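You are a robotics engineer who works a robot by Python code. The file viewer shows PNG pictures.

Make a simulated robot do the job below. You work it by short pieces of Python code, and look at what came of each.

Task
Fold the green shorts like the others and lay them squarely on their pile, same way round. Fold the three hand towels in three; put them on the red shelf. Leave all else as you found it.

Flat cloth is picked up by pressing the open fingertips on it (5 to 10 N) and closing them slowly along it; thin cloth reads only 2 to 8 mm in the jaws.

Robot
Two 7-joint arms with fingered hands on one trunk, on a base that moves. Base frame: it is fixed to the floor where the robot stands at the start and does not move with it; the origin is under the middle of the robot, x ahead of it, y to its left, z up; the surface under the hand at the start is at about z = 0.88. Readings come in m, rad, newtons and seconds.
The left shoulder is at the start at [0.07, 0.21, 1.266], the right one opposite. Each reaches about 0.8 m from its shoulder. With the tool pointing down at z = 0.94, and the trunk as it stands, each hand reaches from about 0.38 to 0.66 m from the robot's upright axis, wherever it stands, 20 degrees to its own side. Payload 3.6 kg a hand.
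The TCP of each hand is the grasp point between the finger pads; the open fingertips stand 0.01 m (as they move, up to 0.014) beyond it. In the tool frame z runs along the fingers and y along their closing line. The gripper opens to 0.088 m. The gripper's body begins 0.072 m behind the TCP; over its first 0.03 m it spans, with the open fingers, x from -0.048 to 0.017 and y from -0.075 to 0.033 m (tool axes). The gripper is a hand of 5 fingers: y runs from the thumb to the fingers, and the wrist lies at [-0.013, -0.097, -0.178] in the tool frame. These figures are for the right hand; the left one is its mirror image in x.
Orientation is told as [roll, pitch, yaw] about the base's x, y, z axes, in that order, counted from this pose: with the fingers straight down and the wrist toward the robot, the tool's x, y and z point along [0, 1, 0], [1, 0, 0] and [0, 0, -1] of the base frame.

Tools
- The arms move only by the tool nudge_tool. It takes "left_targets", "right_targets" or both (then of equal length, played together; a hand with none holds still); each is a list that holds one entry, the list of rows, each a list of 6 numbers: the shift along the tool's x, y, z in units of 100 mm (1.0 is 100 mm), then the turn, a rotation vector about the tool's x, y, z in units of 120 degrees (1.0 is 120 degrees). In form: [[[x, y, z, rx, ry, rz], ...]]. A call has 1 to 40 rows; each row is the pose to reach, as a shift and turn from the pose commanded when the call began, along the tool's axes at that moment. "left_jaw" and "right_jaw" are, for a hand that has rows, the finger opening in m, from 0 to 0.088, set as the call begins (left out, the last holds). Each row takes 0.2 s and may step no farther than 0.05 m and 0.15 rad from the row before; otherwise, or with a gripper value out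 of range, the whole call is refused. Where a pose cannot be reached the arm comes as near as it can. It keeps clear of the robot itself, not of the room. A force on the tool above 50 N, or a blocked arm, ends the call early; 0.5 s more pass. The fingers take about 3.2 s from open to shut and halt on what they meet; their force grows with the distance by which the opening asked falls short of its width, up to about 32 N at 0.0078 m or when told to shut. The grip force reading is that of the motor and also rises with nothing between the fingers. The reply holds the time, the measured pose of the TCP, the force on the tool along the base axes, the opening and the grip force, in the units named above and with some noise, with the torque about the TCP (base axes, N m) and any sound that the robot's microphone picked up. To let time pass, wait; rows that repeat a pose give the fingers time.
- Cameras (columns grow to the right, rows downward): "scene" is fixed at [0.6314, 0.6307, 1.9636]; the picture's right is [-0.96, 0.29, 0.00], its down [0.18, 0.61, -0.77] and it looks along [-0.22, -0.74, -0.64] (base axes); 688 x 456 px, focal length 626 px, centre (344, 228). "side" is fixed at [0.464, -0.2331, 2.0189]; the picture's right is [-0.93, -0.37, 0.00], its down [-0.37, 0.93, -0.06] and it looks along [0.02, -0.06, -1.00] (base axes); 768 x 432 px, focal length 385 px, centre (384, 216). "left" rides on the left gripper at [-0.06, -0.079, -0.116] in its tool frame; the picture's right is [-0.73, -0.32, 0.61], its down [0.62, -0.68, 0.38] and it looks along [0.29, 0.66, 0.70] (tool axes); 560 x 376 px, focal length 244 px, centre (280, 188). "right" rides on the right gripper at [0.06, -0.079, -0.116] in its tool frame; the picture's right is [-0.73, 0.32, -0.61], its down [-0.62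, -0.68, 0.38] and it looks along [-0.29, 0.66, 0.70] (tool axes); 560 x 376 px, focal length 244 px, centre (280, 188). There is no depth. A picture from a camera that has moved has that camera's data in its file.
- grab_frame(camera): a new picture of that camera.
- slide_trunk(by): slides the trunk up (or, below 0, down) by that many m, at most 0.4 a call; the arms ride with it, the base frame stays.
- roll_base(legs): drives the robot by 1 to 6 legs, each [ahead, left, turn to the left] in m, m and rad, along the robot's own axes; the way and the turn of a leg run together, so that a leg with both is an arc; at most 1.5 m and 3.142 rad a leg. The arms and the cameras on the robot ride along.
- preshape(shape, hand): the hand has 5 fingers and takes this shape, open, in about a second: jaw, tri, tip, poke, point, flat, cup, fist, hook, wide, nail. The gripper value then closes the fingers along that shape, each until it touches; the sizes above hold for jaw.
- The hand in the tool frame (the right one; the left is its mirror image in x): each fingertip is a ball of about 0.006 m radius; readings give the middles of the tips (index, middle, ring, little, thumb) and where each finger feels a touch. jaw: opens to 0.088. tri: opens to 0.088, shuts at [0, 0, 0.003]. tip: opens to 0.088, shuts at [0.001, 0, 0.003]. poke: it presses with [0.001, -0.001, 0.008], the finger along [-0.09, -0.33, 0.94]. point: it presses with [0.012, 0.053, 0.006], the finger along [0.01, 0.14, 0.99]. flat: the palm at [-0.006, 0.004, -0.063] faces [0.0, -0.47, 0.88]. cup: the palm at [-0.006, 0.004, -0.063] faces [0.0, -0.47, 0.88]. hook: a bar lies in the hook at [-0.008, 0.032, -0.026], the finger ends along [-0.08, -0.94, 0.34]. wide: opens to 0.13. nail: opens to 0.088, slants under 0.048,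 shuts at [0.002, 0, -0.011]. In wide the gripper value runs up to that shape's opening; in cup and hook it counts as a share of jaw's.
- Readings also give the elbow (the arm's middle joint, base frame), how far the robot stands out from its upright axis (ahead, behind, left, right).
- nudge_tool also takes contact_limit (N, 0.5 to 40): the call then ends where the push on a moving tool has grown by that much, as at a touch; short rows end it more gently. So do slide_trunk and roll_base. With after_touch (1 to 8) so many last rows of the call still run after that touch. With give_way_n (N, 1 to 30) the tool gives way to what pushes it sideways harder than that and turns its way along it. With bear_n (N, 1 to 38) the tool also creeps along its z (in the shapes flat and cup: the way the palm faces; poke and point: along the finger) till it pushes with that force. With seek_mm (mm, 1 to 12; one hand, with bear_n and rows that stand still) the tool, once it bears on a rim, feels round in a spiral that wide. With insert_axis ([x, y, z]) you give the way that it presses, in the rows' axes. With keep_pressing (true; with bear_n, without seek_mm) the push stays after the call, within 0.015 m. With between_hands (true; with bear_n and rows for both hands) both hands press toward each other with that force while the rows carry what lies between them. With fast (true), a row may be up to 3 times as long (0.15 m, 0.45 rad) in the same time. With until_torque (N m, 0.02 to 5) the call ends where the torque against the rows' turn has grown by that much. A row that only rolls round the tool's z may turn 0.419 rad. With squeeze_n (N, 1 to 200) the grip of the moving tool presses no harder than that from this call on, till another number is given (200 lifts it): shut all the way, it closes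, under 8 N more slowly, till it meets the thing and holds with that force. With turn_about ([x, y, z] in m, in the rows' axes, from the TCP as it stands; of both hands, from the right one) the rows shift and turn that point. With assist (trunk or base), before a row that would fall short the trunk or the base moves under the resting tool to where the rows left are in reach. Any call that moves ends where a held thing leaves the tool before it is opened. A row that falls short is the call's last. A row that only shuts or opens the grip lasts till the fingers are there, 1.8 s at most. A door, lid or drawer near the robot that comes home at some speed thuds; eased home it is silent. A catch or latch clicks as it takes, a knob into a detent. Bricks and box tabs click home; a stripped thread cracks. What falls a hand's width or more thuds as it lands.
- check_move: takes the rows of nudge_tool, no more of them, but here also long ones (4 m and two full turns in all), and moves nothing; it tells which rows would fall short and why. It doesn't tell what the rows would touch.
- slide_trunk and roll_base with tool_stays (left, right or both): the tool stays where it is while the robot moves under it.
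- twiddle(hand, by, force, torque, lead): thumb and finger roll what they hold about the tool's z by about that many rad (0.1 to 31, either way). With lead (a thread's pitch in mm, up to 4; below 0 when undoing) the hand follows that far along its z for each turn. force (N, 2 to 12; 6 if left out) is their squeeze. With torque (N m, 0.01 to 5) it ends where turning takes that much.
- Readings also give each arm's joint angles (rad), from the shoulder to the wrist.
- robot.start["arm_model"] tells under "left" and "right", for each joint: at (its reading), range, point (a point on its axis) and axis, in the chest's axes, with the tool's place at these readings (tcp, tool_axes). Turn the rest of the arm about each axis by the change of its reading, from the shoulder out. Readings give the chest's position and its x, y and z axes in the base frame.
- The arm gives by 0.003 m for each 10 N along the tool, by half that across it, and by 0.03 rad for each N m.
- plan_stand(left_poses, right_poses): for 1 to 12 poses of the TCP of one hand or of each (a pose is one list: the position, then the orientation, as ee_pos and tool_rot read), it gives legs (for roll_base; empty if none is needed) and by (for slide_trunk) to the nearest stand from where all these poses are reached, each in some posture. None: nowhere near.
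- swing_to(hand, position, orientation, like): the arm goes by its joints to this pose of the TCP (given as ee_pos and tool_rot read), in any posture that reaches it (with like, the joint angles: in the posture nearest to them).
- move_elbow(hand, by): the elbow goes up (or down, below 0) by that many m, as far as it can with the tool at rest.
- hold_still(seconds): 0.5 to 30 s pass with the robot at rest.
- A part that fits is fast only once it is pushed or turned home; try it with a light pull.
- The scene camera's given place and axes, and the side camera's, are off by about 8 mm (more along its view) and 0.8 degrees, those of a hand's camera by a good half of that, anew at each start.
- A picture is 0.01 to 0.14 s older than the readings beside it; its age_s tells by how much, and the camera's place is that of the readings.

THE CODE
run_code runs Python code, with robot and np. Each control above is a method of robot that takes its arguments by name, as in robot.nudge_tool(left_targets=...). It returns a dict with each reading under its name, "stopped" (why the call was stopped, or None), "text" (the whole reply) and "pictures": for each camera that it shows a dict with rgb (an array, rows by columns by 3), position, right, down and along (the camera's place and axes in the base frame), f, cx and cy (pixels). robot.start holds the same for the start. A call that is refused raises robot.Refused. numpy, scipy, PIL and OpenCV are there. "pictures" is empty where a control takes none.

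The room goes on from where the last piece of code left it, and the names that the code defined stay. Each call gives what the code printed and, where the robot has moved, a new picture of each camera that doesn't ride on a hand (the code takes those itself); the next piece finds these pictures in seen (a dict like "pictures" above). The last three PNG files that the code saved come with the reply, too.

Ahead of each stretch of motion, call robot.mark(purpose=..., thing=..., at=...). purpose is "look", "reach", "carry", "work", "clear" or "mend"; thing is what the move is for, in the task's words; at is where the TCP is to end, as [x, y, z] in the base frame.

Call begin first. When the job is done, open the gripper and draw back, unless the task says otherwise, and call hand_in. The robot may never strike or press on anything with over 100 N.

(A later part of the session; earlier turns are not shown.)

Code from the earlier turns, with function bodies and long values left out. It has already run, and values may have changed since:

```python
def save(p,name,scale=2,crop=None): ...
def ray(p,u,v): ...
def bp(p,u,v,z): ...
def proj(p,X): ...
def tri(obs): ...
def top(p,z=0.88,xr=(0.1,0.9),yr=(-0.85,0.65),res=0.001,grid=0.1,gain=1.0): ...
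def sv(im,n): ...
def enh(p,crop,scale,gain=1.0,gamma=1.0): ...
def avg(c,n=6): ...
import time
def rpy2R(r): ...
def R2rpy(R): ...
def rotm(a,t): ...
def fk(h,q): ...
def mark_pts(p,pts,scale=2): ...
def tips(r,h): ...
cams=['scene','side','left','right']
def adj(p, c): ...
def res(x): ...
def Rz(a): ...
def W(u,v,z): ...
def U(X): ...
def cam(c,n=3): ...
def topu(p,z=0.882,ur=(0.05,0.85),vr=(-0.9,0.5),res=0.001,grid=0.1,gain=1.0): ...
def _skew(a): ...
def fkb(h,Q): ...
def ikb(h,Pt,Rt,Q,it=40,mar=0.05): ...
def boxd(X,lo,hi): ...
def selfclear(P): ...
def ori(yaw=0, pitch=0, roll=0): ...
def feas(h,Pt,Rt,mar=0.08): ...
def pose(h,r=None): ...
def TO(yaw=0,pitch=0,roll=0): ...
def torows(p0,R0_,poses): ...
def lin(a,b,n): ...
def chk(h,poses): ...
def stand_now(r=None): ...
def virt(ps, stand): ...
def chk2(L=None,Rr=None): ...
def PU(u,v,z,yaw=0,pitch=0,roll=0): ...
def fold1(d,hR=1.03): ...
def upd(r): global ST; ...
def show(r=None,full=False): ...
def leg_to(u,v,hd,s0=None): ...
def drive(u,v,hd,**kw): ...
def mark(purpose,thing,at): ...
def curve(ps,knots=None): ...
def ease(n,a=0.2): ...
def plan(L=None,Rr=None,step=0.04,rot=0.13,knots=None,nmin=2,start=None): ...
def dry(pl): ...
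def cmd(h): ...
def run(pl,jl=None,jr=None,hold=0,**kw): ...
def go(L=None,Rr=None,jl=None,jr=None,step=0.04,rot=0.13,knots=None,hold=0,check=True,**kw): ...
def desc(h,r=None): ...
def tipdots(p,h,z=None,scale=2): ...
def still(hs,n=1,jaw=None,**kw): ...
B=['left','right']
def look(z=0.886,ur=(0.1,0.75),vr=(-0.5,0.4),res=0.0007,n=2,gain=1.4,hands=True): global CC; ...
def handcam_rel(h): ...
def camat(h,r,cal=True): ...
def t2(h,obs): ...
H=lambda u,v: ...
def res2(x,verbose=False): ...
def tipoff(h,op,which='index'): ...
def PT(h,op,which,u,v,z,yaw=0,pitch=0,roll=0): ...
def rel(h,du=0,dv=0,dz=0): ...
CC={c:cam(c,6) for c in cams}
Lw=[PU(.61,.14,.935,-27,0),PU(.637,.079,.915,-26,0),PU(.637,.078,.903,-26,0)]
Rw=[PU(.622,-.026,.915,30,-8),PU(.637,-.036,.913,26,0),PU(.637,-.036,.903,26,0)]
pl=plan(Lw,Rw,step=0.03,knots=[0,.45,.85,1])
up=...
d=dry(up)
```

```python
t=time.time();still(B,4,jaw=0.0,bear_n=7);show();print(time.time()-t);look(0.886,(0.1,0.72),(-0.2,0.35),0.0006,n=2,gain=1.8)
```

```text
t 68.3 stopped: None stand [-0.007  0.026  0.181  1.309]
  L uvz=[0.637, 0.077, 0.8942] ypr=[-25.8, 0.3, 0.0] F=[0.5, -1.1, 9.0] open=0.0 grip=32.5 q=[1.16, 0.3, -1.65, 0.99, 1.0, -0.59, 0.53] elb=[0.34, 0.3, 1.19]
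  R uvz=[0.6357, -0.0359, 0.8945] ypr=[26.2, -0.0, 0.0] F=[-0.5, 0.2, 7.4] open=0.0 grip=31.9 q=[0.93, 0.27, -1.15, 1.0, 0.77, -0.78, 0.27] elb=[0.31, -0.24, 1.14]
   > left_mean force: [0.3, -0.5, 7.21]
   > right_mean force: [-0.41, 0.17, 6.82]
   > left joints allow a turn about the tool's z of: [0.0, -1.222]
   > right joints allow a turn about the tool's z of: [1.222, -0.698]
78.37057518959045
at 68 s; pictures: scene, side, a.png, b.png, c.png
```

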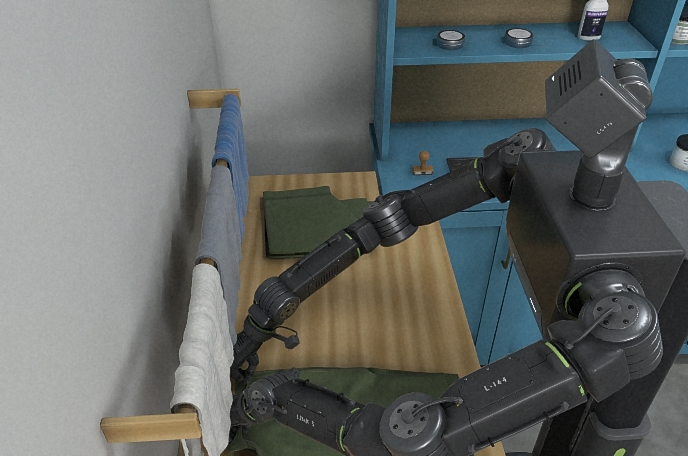

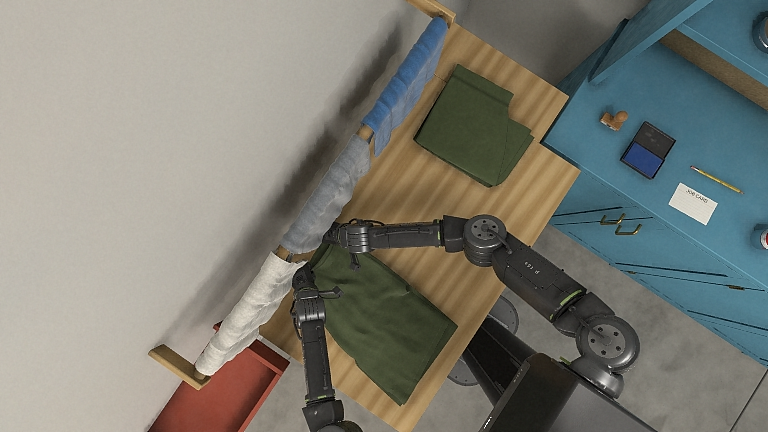

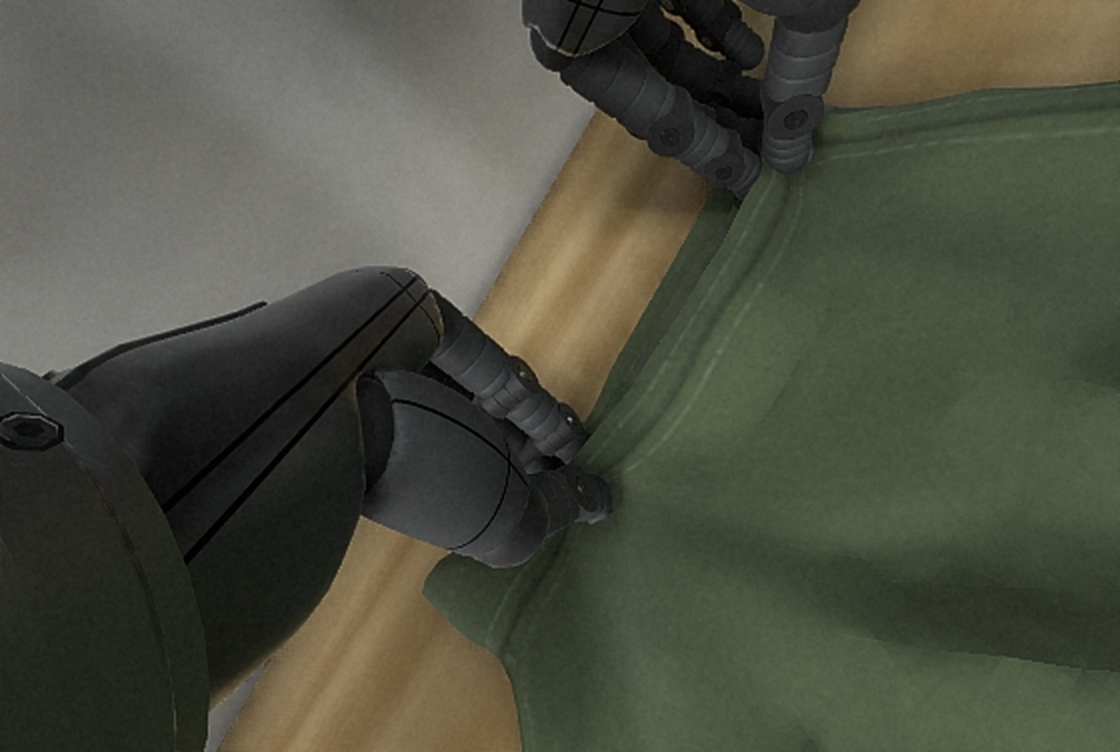

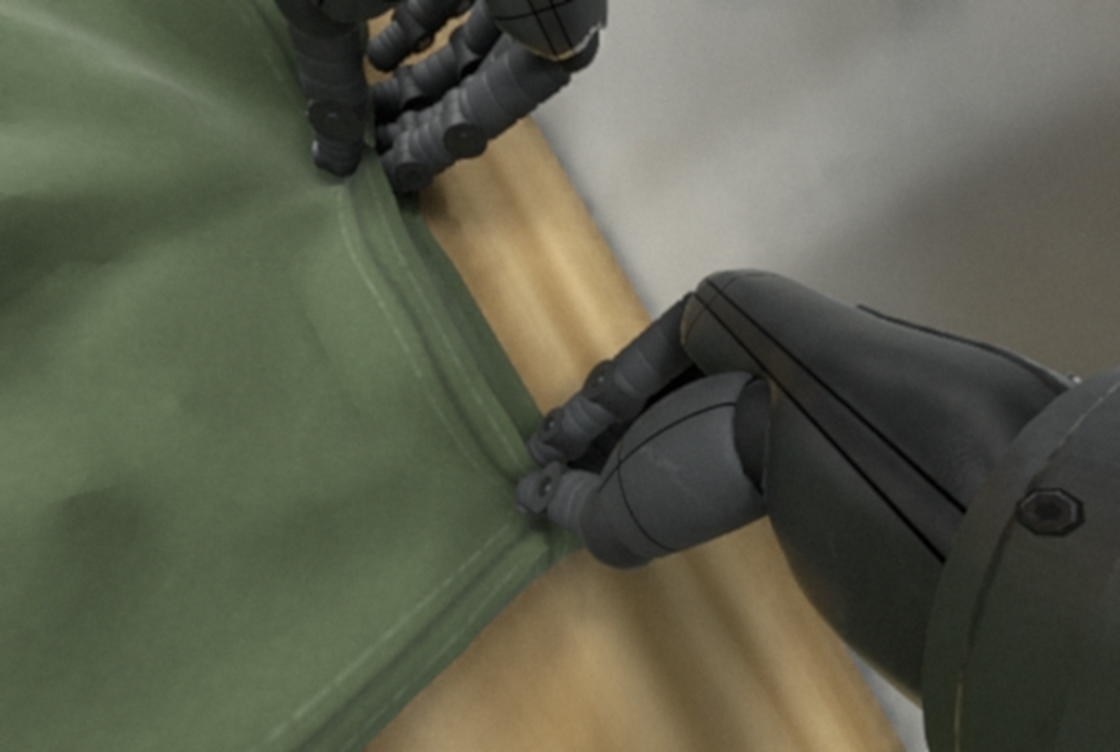

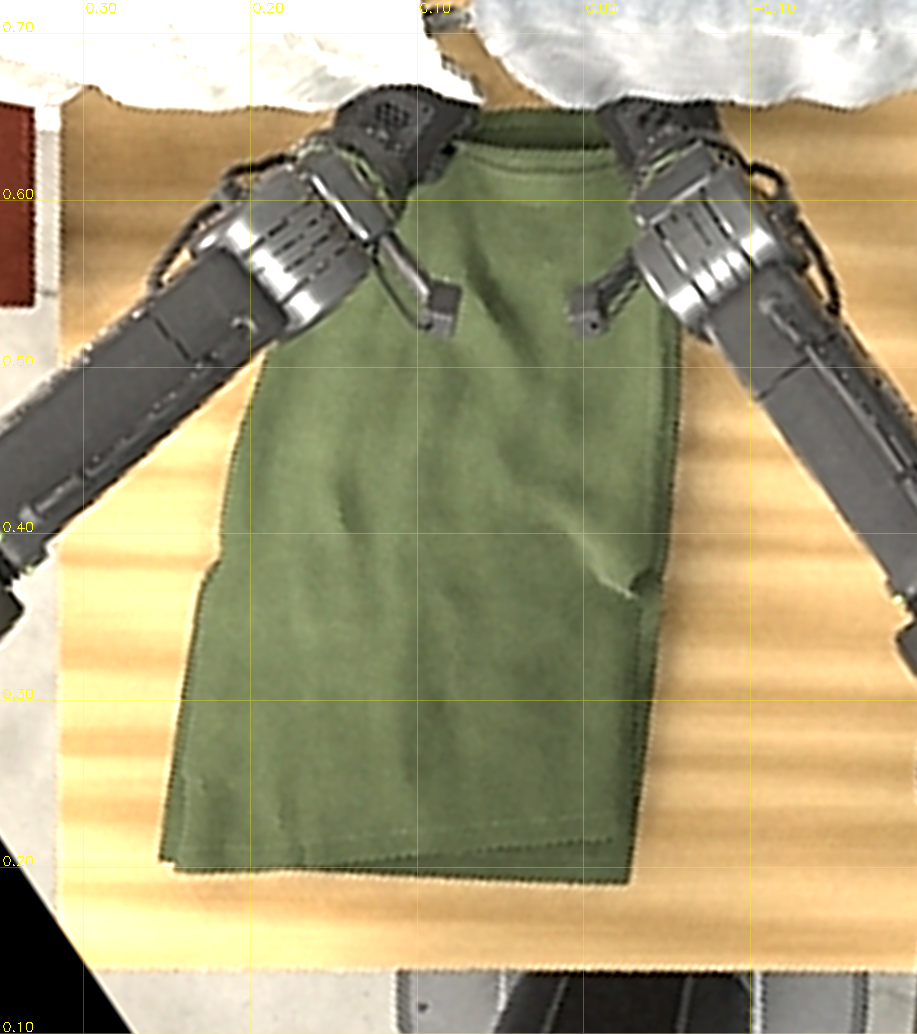

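```python
show()
mark('work','green shorts',(.18,.09,.91))
Lw=[PU(.63,.078,.915,-26,0),PU(.585,.079,.955,-26,0)]
Rw=[PU(.629,-.036,.915,26,0),PU(.584,-.035,.955,26,0)]
go(Lw,Rw,step=0.02,knots=[0,.3,1]);show();look(0.886,(0.1,0.72),(-0.2,0.35),0.0006,n=3,gain=1.8)
```

```text
t 68.3 stopped: None stand [-0.007  0.026  0.181  1.309]
  L uvz=[0.637, 0.077, 0.8942] ypr=[-25.8, 0.3, 0.0] F=[0.5, -1.1, 9.0] open=0.0 grip=32.5 q=[1.16, 0.3, -1.65, 0.99, 1.0, -0.59, 0.53] elb=[0.34, 0.3, 1.19]
  R uvz=[0.6357, -0.0359, 0.8945] ypr=[26.2, -0.0, 0.0] F=[-0.5, 0.2, 7.4] open=0.0 grip=31.9 q=[0.93, 0.27, -1.15, 1.0, 0.77, -0.78, 0.27] elb=[0.31, -0.24, 1.14]
   > left_mean force: [0.3, -0.5, 7.21]
   > right_mean force: [-0.41, 0.17, 6.82]
   > left joints allow a turn about the tool's z of: [0.0, -1.222]
   > right joints allow a turn about the tool's z of: [1.222, -0.698]
t 70.1 stopped: None stand [-0.007  0.026  0.181  1.309]
  L uvz=[0.5851, 0.0796, 0.9515] ypr=[-26.2, -0.0, 0.5] F=[0.0, -1.9, 0.0] open=0.0 grip=32.7 q=[1.22, 0.51, -1.62, 1.48, 0.81, -0.82, 0.79] elb=[0.33, 0.36, 1.21]
  R uvz=[0.5849, -0.0353, 0.9518] ypr=[26.0, -0.1, -0.0] F=[0.5, 2.0, -0.2] open=0.0 grip=32.4 q=[0.89, 0.45, -1.12, 1.47, 0.67, -1.02, 0.5] elb=[0.29, -0.3, 1.14]
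   > left joints allow a turn about the tool's z of: [1.396, -1.92]
   > right joints allow a turn about the tool's z of: [0.698, -1.396]
at 70 s; pictures: scene, side, a.png, b.png, c.png
```

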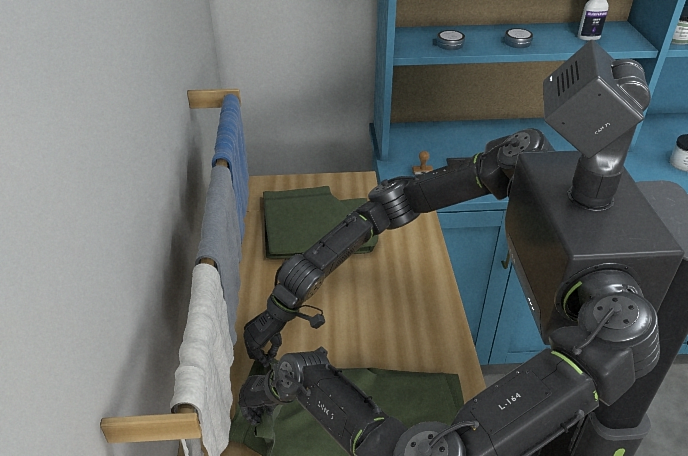

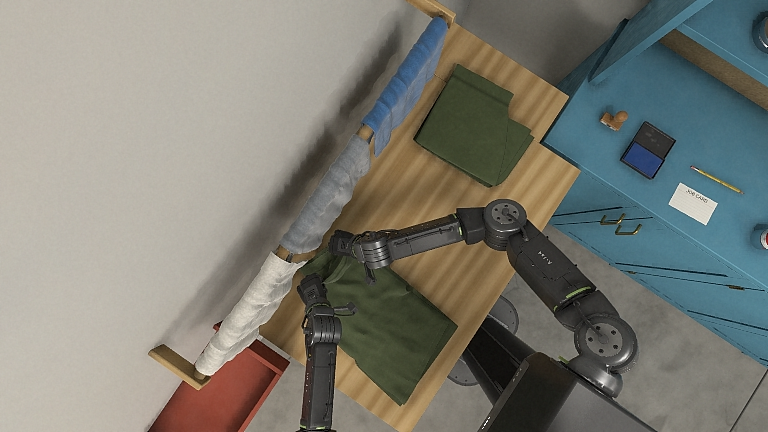

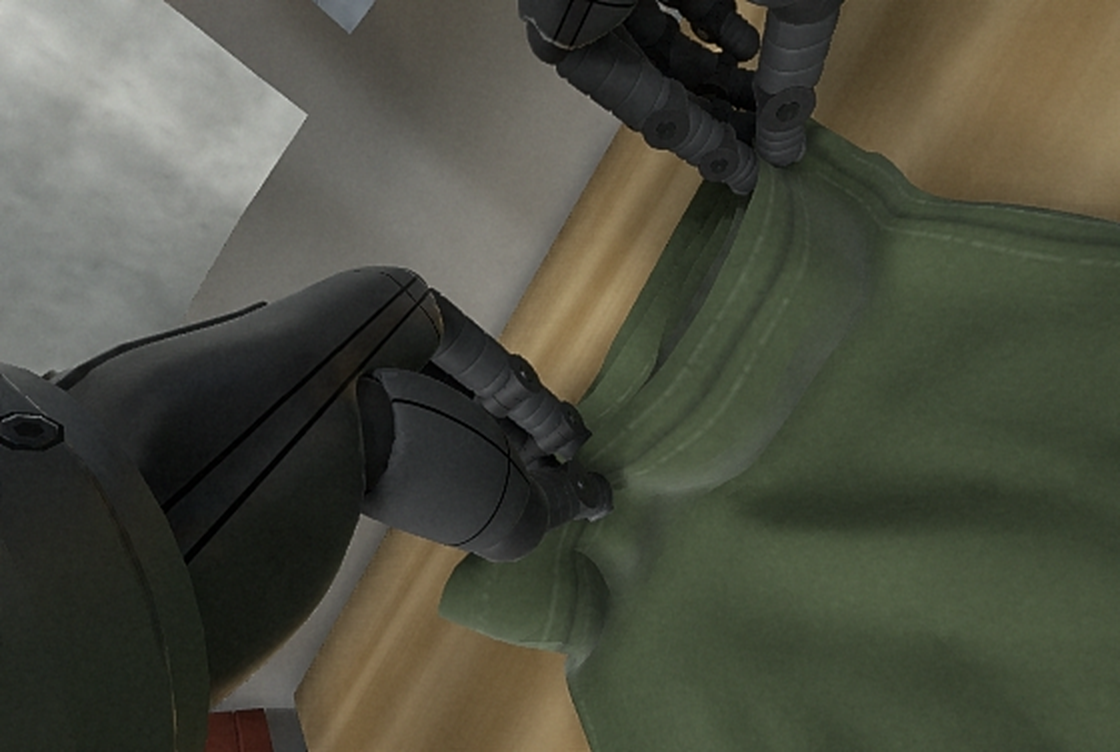

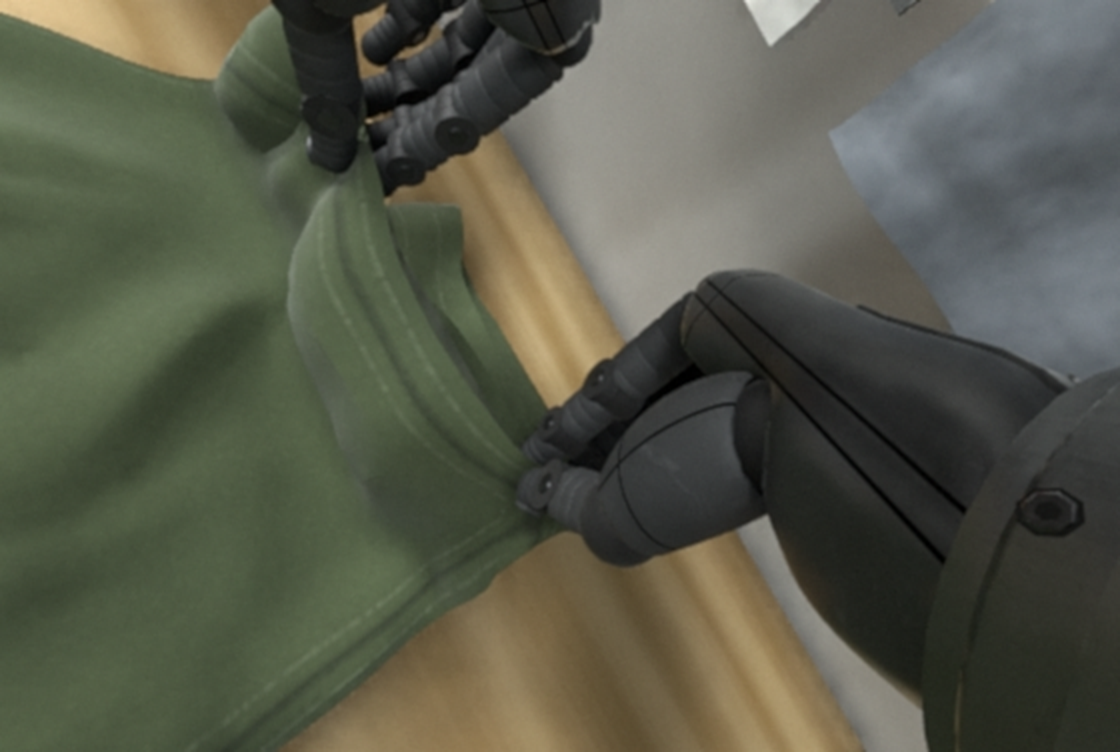

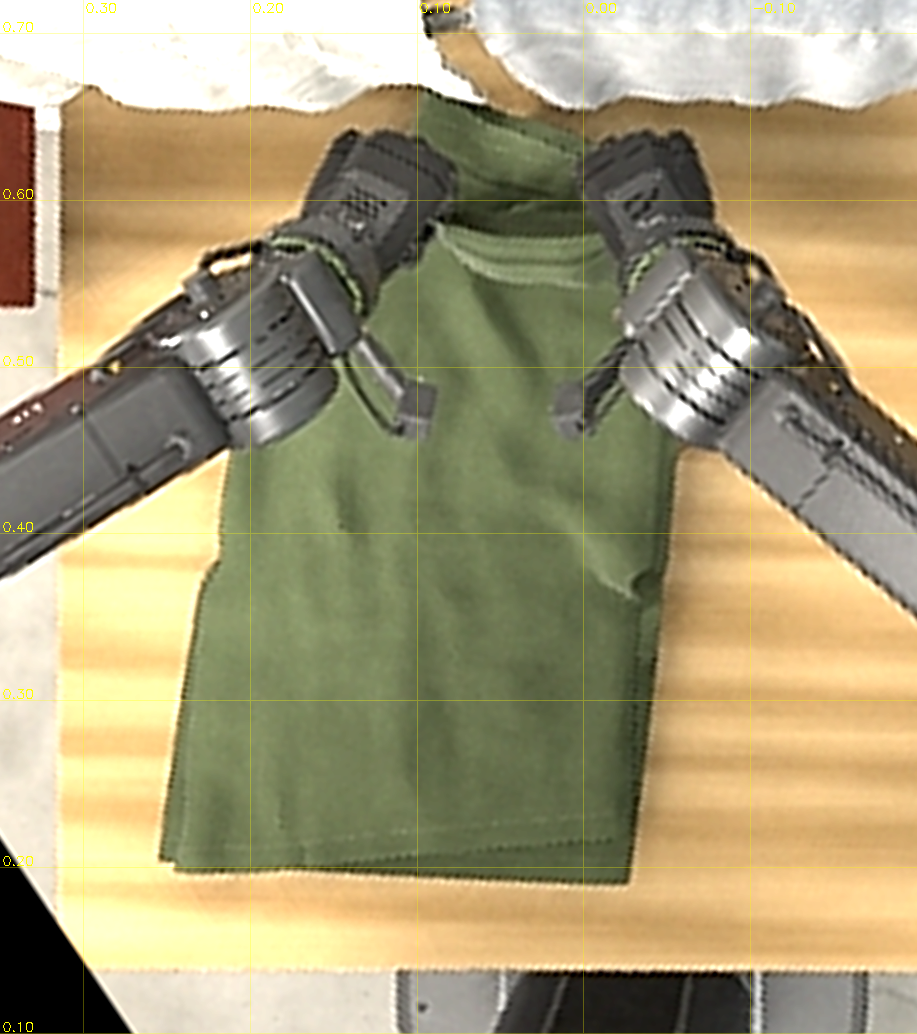

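```python
mark('mend','green shorts',(.643,.05,.90))
Lw=[PU(.615,.058,.935,-26,0),PU(.643,.050,.903,-26,0)]
Rw=[PU(.614,-.055,.935,26,0),PU(.638,-.063,.904,26,0)]
go(Lw,Rw,step=0.018);show();look(0.886,(0.1,0.72),(-0.2,0.35),0.0006,n=3,gain=1.8)
```

```text
t 71.8 stopped: None stand [-0.007  0.026  0.181  1.308]
  L uvz=[0.6429, 0.05, 0.903] ypr=[-25.8, -0.0, -0.5] F=[-0.2, 0.2, 0.4] open=0.0 grip=32.0 q=[1.17, 0.23, -1.63, 0.94, 1.01, -0.62, 0.53] elb=[0.34, 0.27, 1.19]
  R uvz=[0.6376, -0.0634, 0.9042] ypr=[26.1, -0.2, 0.1] F=[-0.7, 0.6, 0.1] open=0.0 grip=32.3 q=[0.92, 0.34, -1.12, 1.07, 0.8, -0.81, 0.24] elb=[0.31, -0.27, 1.14]
   > left joints allow a turn about the tool's z of: [0.0, -1.222]
   > right joints allow a turn about the tool's z of: [1.396, -0.698]
at 72 s; pictures: scene, side, a.png, b.png, c.png
```

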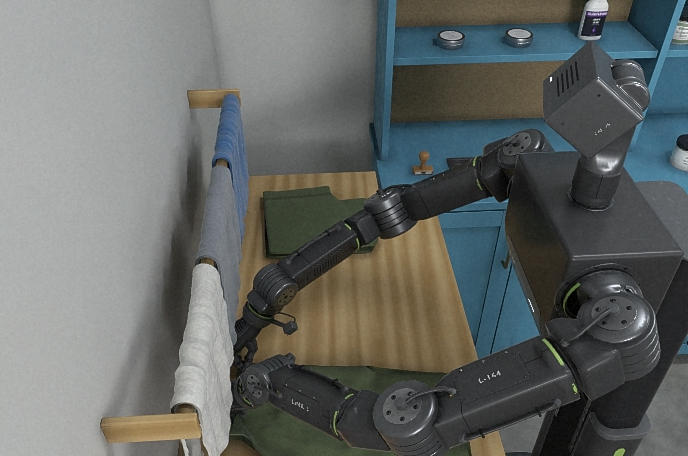

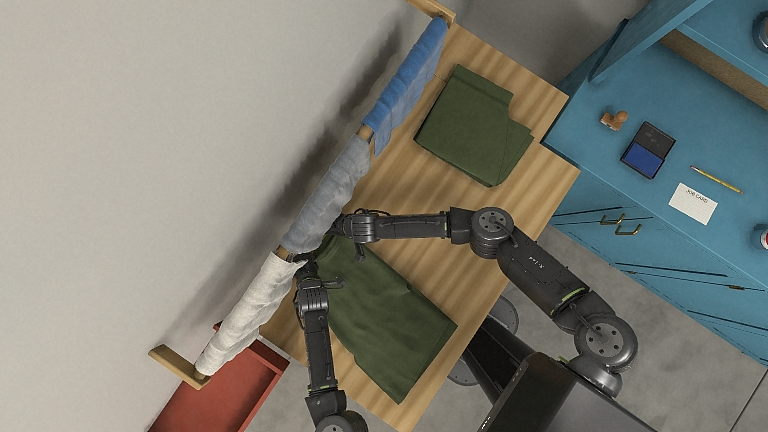

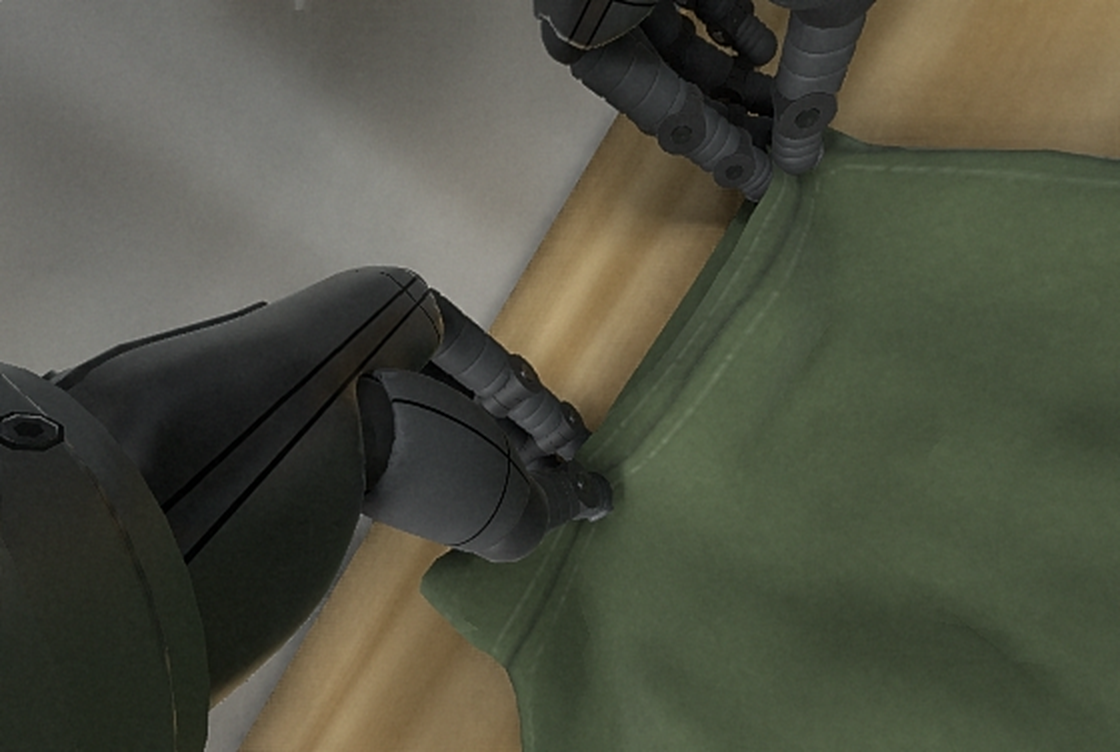

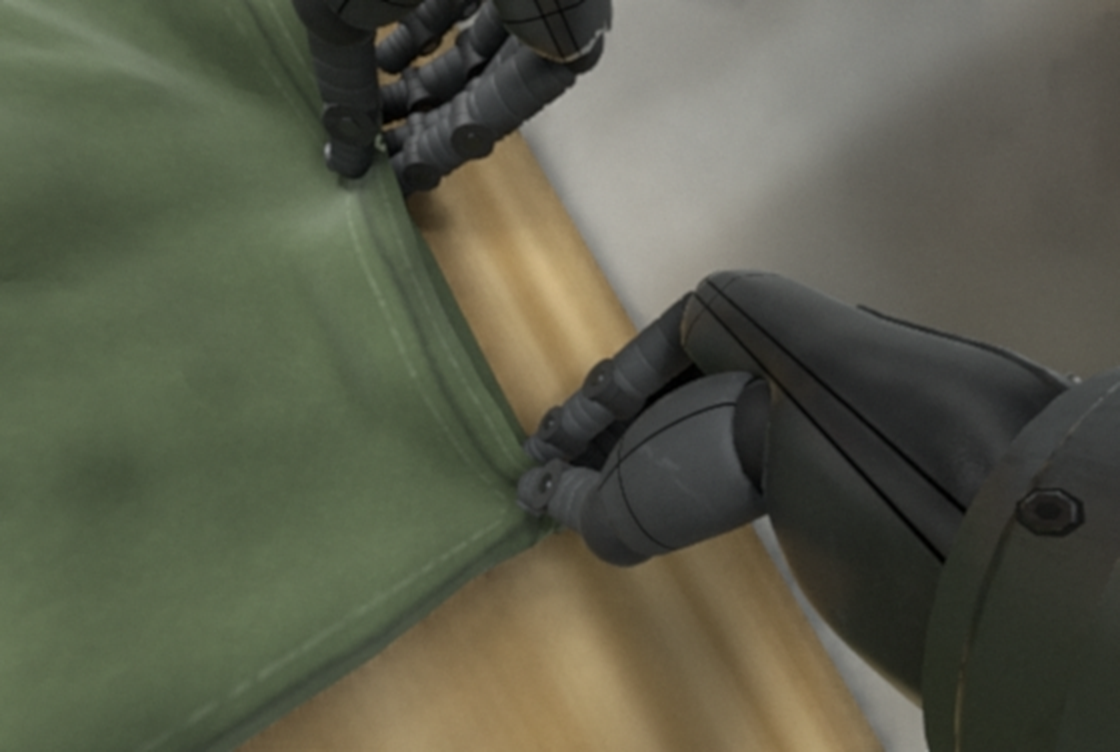

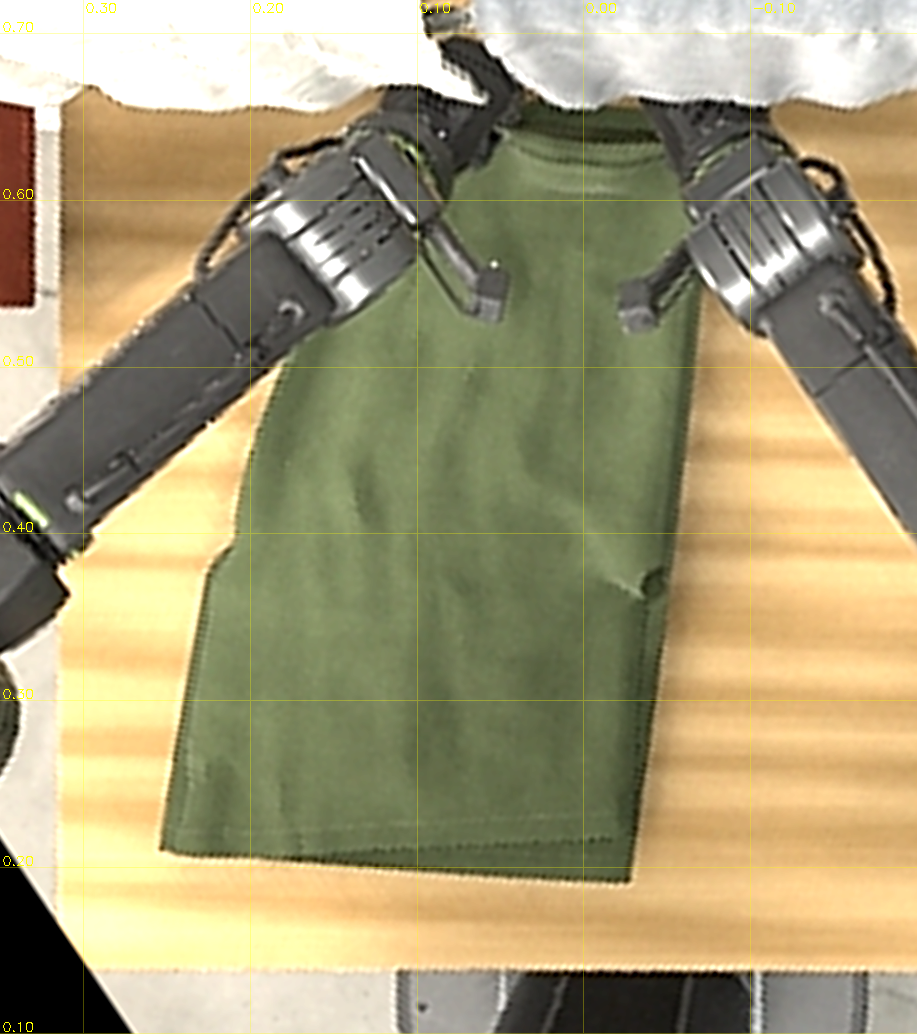

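```python
still(['left'],1,jaw=0.04)
go([PU(.646,.054,.925,-26,0),PU(.618,.070,.935,-20,0)],jl=0.06,step=0.02,hold=1);show();look(0.886,(0.1,0.72),(-0.2,0.35),0.0006,n=3,gain=1.8)
sv(tipdots(CC['left'],'left',0.888),'a.png')
sv(np.hstack([topu(CC[c],0.887,(0.5,0.72),(-0.12,0.2),res=0.0005,grid=0.05,gain=2) for c in ['left','right']]),'c.png')
```

```text
t 74.7 stopped: None stand [-0.007  0.026  0.181  1.31 ]
  L uvz=[0.6182, 0.0705, 0.9354] ypr=[-20.2, -0.1, 0.1] F=[0.3, -0.3, 0.3] open=0.0583 grip=0.0 q=[1.22, 0.38, -1.64, 1.26, 0.82, -0.78, 0.84] elb=[0.34, 0.32, 1.2]
  R uvz=[0.6375, -0.0635, 0.9039] ypr=[26.1, -0.2, 0.0] F=[-0.9, 0.2, 0.3] open=0.0 grip=32.6 q=[0.92, 0.34, -1.12, 1.07, 0.8, -0.81, 0.24] elb=[0.31, -0.27, 1.14]
   > left joints allow a turn about the tool's z of: [0.349, -1.571]
at 75 s; pictures: scene, side, b.png, a.png, c.png
```

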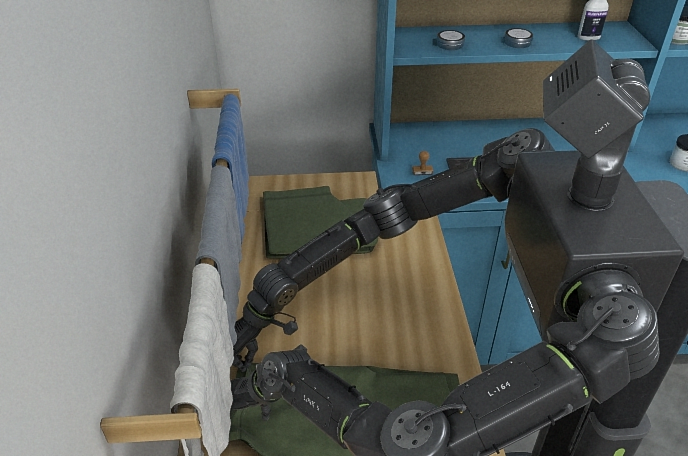

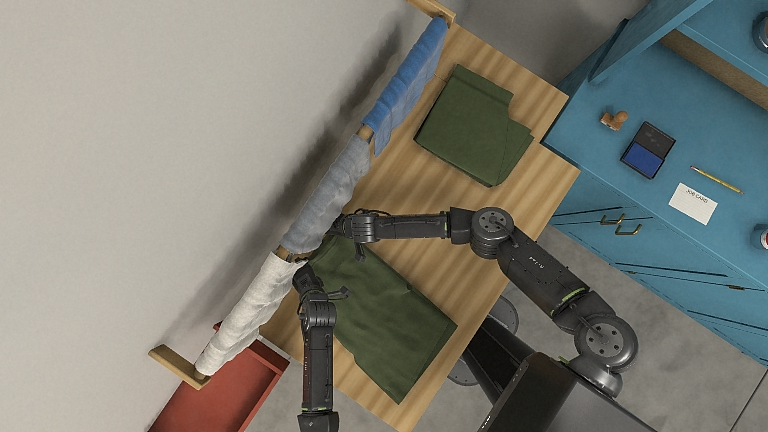

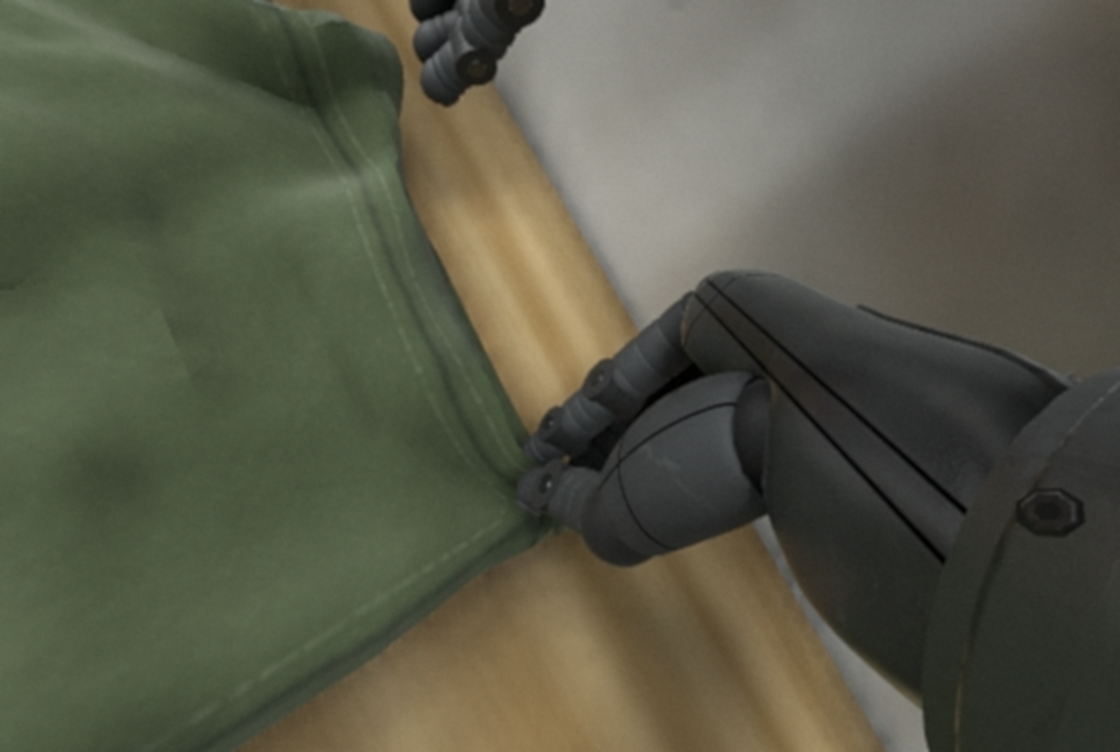

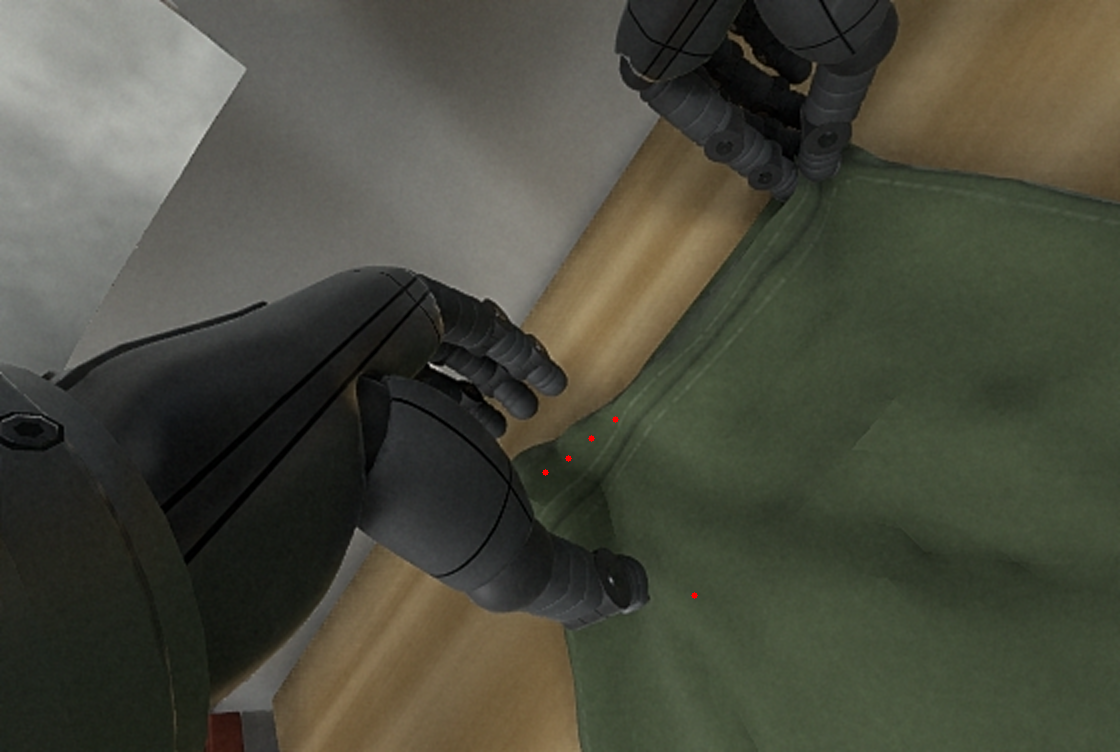

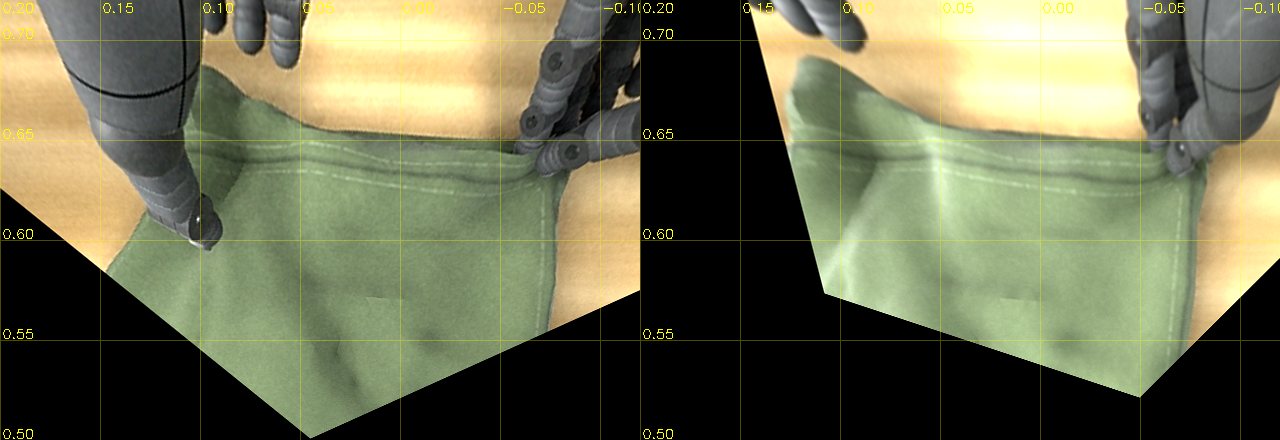

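```python
mark('reach','green shorts',(.603,.060,.894))
run({'left':lin(pose('left'),PU(.604,.060,.915,-20,0),2)+[PU(.603,.060,.903,-20,0)]},hold=6,bear_n=10);show()
still(['left'],5,jaw=0.0,bear_n=10);show();look(0.886,(0.1,0.72),(-0.2,0.35),0.0006,n=3,gain=1.8)
```

```text
t 77.2 stopped: None stand [-0.007  0.026  0.181  1.309]
  L uvz=[0.6041, 0.0585, 0.8943] ypr=[-20.3, 0.6, 0.1] F=[3.2, -0.1, 8.8] open=0.0398 grip=5.7 q=[1.12, 0.34, -1.64, 1.21, 0.7, -0.74, 0.9] elb=[0.33, 0.31, 1.18]
  R uvz=[0.6369, -0.0639, 0.9042] ypr=[26.1, -0.2, 0.0] F=[-0.3, 0.0, -0.1] open=0.0 grip=31.3 q=[0.92, 0.34, -1.12, 1.07, 0.8, -0.81, 0.23] elb=[0.31, -0.26, 1.14]
   > left_mean force: [1.26, 1.2, 10.81]
   > right_mean force: [-0.41, 0.03, 0.01]
   > left joints allow a turn about the tool's z of: [0.349, -1.047]
t 79.1 stopped: None stand [-0.007  0.026  0.181  1.31 ]
  L uvz=[0.6037, 0.059, 0.8953] ypr=[-20.3, 0.5, 0.0] F=[2.8, 0.4, 11.7] open=0.0087 grip=32.0 q=[1.13, 0.34, -1.64, 1.22, 0.7, -0.74, 0.9] elb=[0.33, 0.31, 1.18]
  R uvz=[0.6369, -0.0633, 0.9044] ypr=[26.1, -0.1, 0.0] F=[0.2, 0.4, -0.1] open=0.0 grip=32.0 q=[0.92, 0.34, -1.12, 1.07, 0.8, -0.81, 0.23] elb=[0.31, -0.26, 1.14]
   > left_mean force: [1.88, -0.64, 11.12]
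   > right_mean force: [0.13, 0.57, -0.12]
   > left joints allow a turn about the tool's z of: [0.349, -1.047]
at 79 s; pictures: scene, side, a.png, b.png, c.png
```

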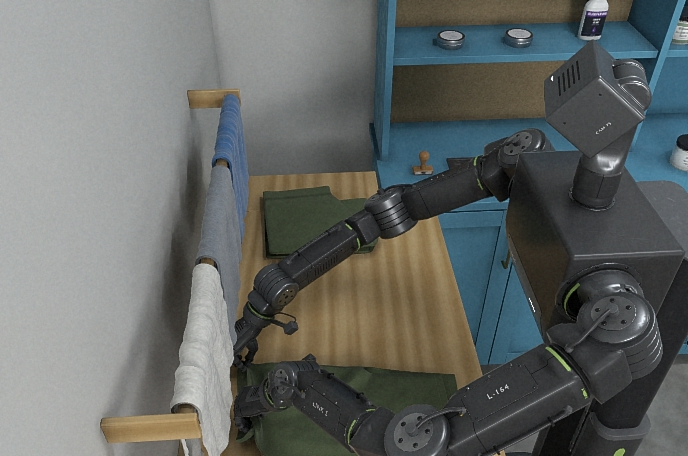

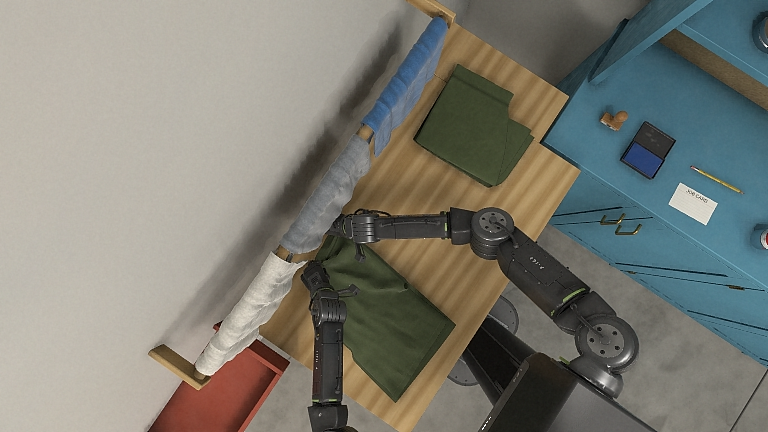

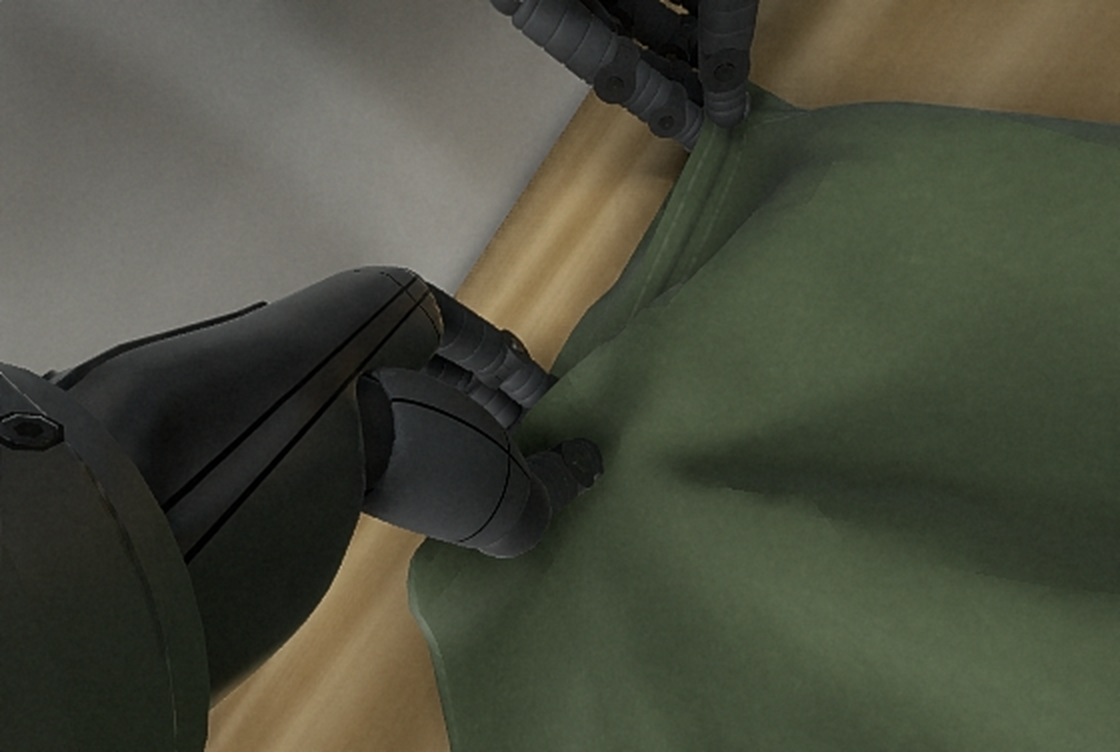

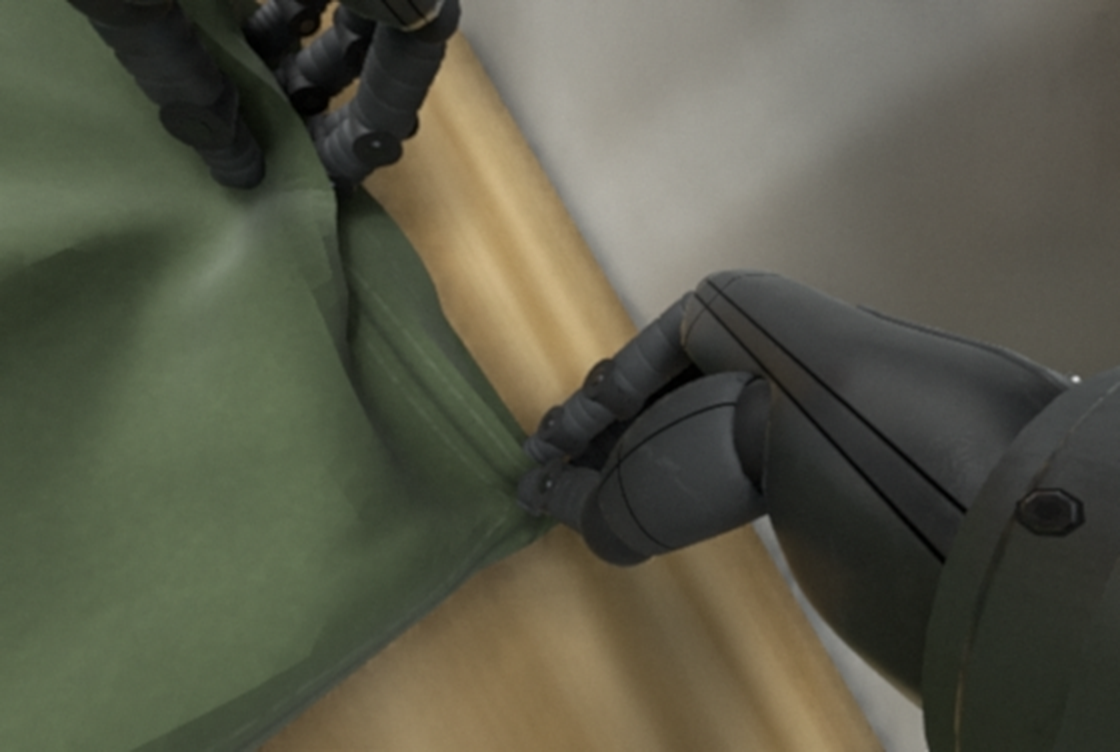

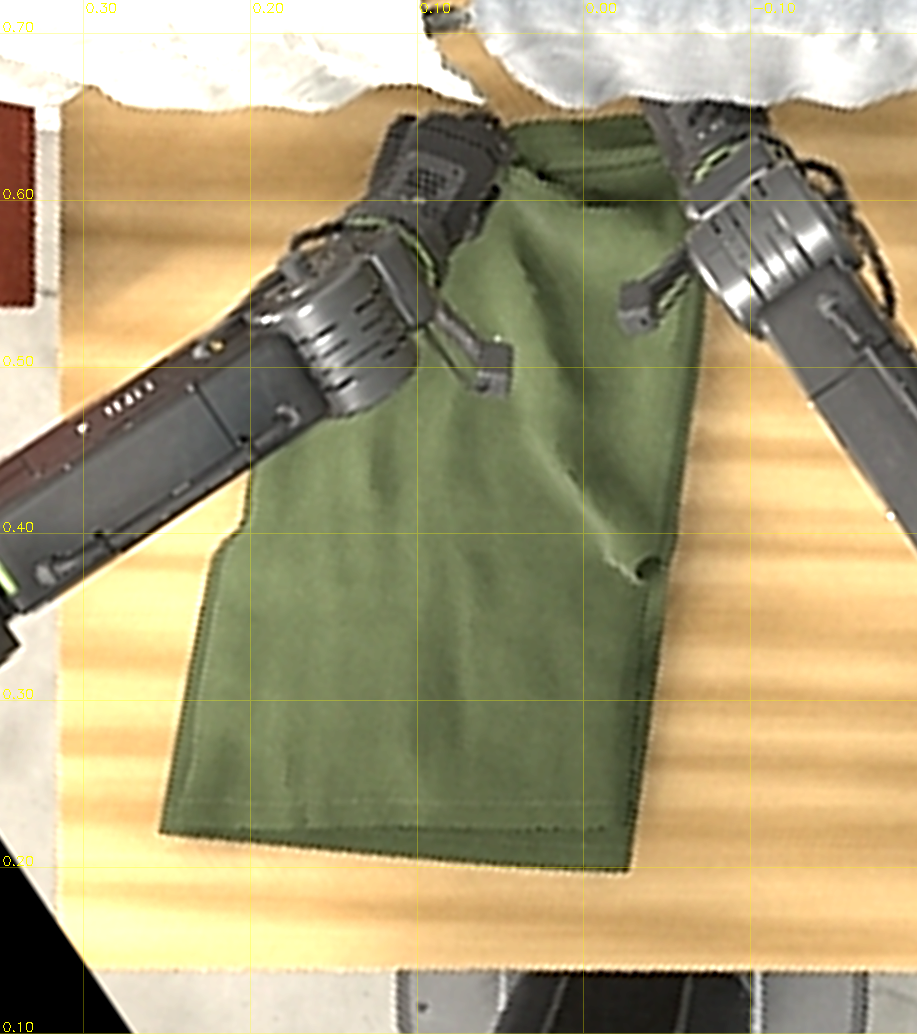

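```python
mark('work','green shorts',(.23,.09,.915))
Lw=[PU(.597,.060,.915,-20,0),PU(.548,.065,.96,-22,0),PU(.46,.07,1.01,-24,0)]
Rw=[PU(.63,-.063,.92,26,0),PU(.57,-.058,.967,26,0),PU(.48,-.05,1.04,26,0)]
go(Lw,Rw,step=0.028,knots=[0,.12,.48,1]);show();look(0.886,(0.1,0.72),(-0.2,0.35),0.0006,n=3,gain=1.8)
```

```text
t 81.7 stopped: None stand [-0.007  0.026  0.181  1.309]
  L uvz=[0.4599, 0.0691, 1.0065] ypr=[-23.6, -0.4, -0.2] F=[0.3, -2.1, 0.3] open=0.0027 grip=32.2 q=[1.22, 0.68, -1.6, 2.08, 0.63, -1.18, 1.16] elb=[0.31, 0.4, 1.22]
  R uvz=[0.4807, -0.0495, 1.0391] ypr=[25.6, 0.2, 0.1] F=[0.1, 2.0, -1.5] open=0.0 grip=32.4 q=[0.96, 0.71, -1.18, 2.07, 0.7, -1.29, 0.81] elb=[0.27, -0.37, 1.18]
   > left joints allow a turn about the tool's z of: [2.618, -1.047]
   > right joints allow a turn about the tool's z of: [2.269, -2.443]
at 82 s; pictures: scene, side, a.png, b.png, c.png
```

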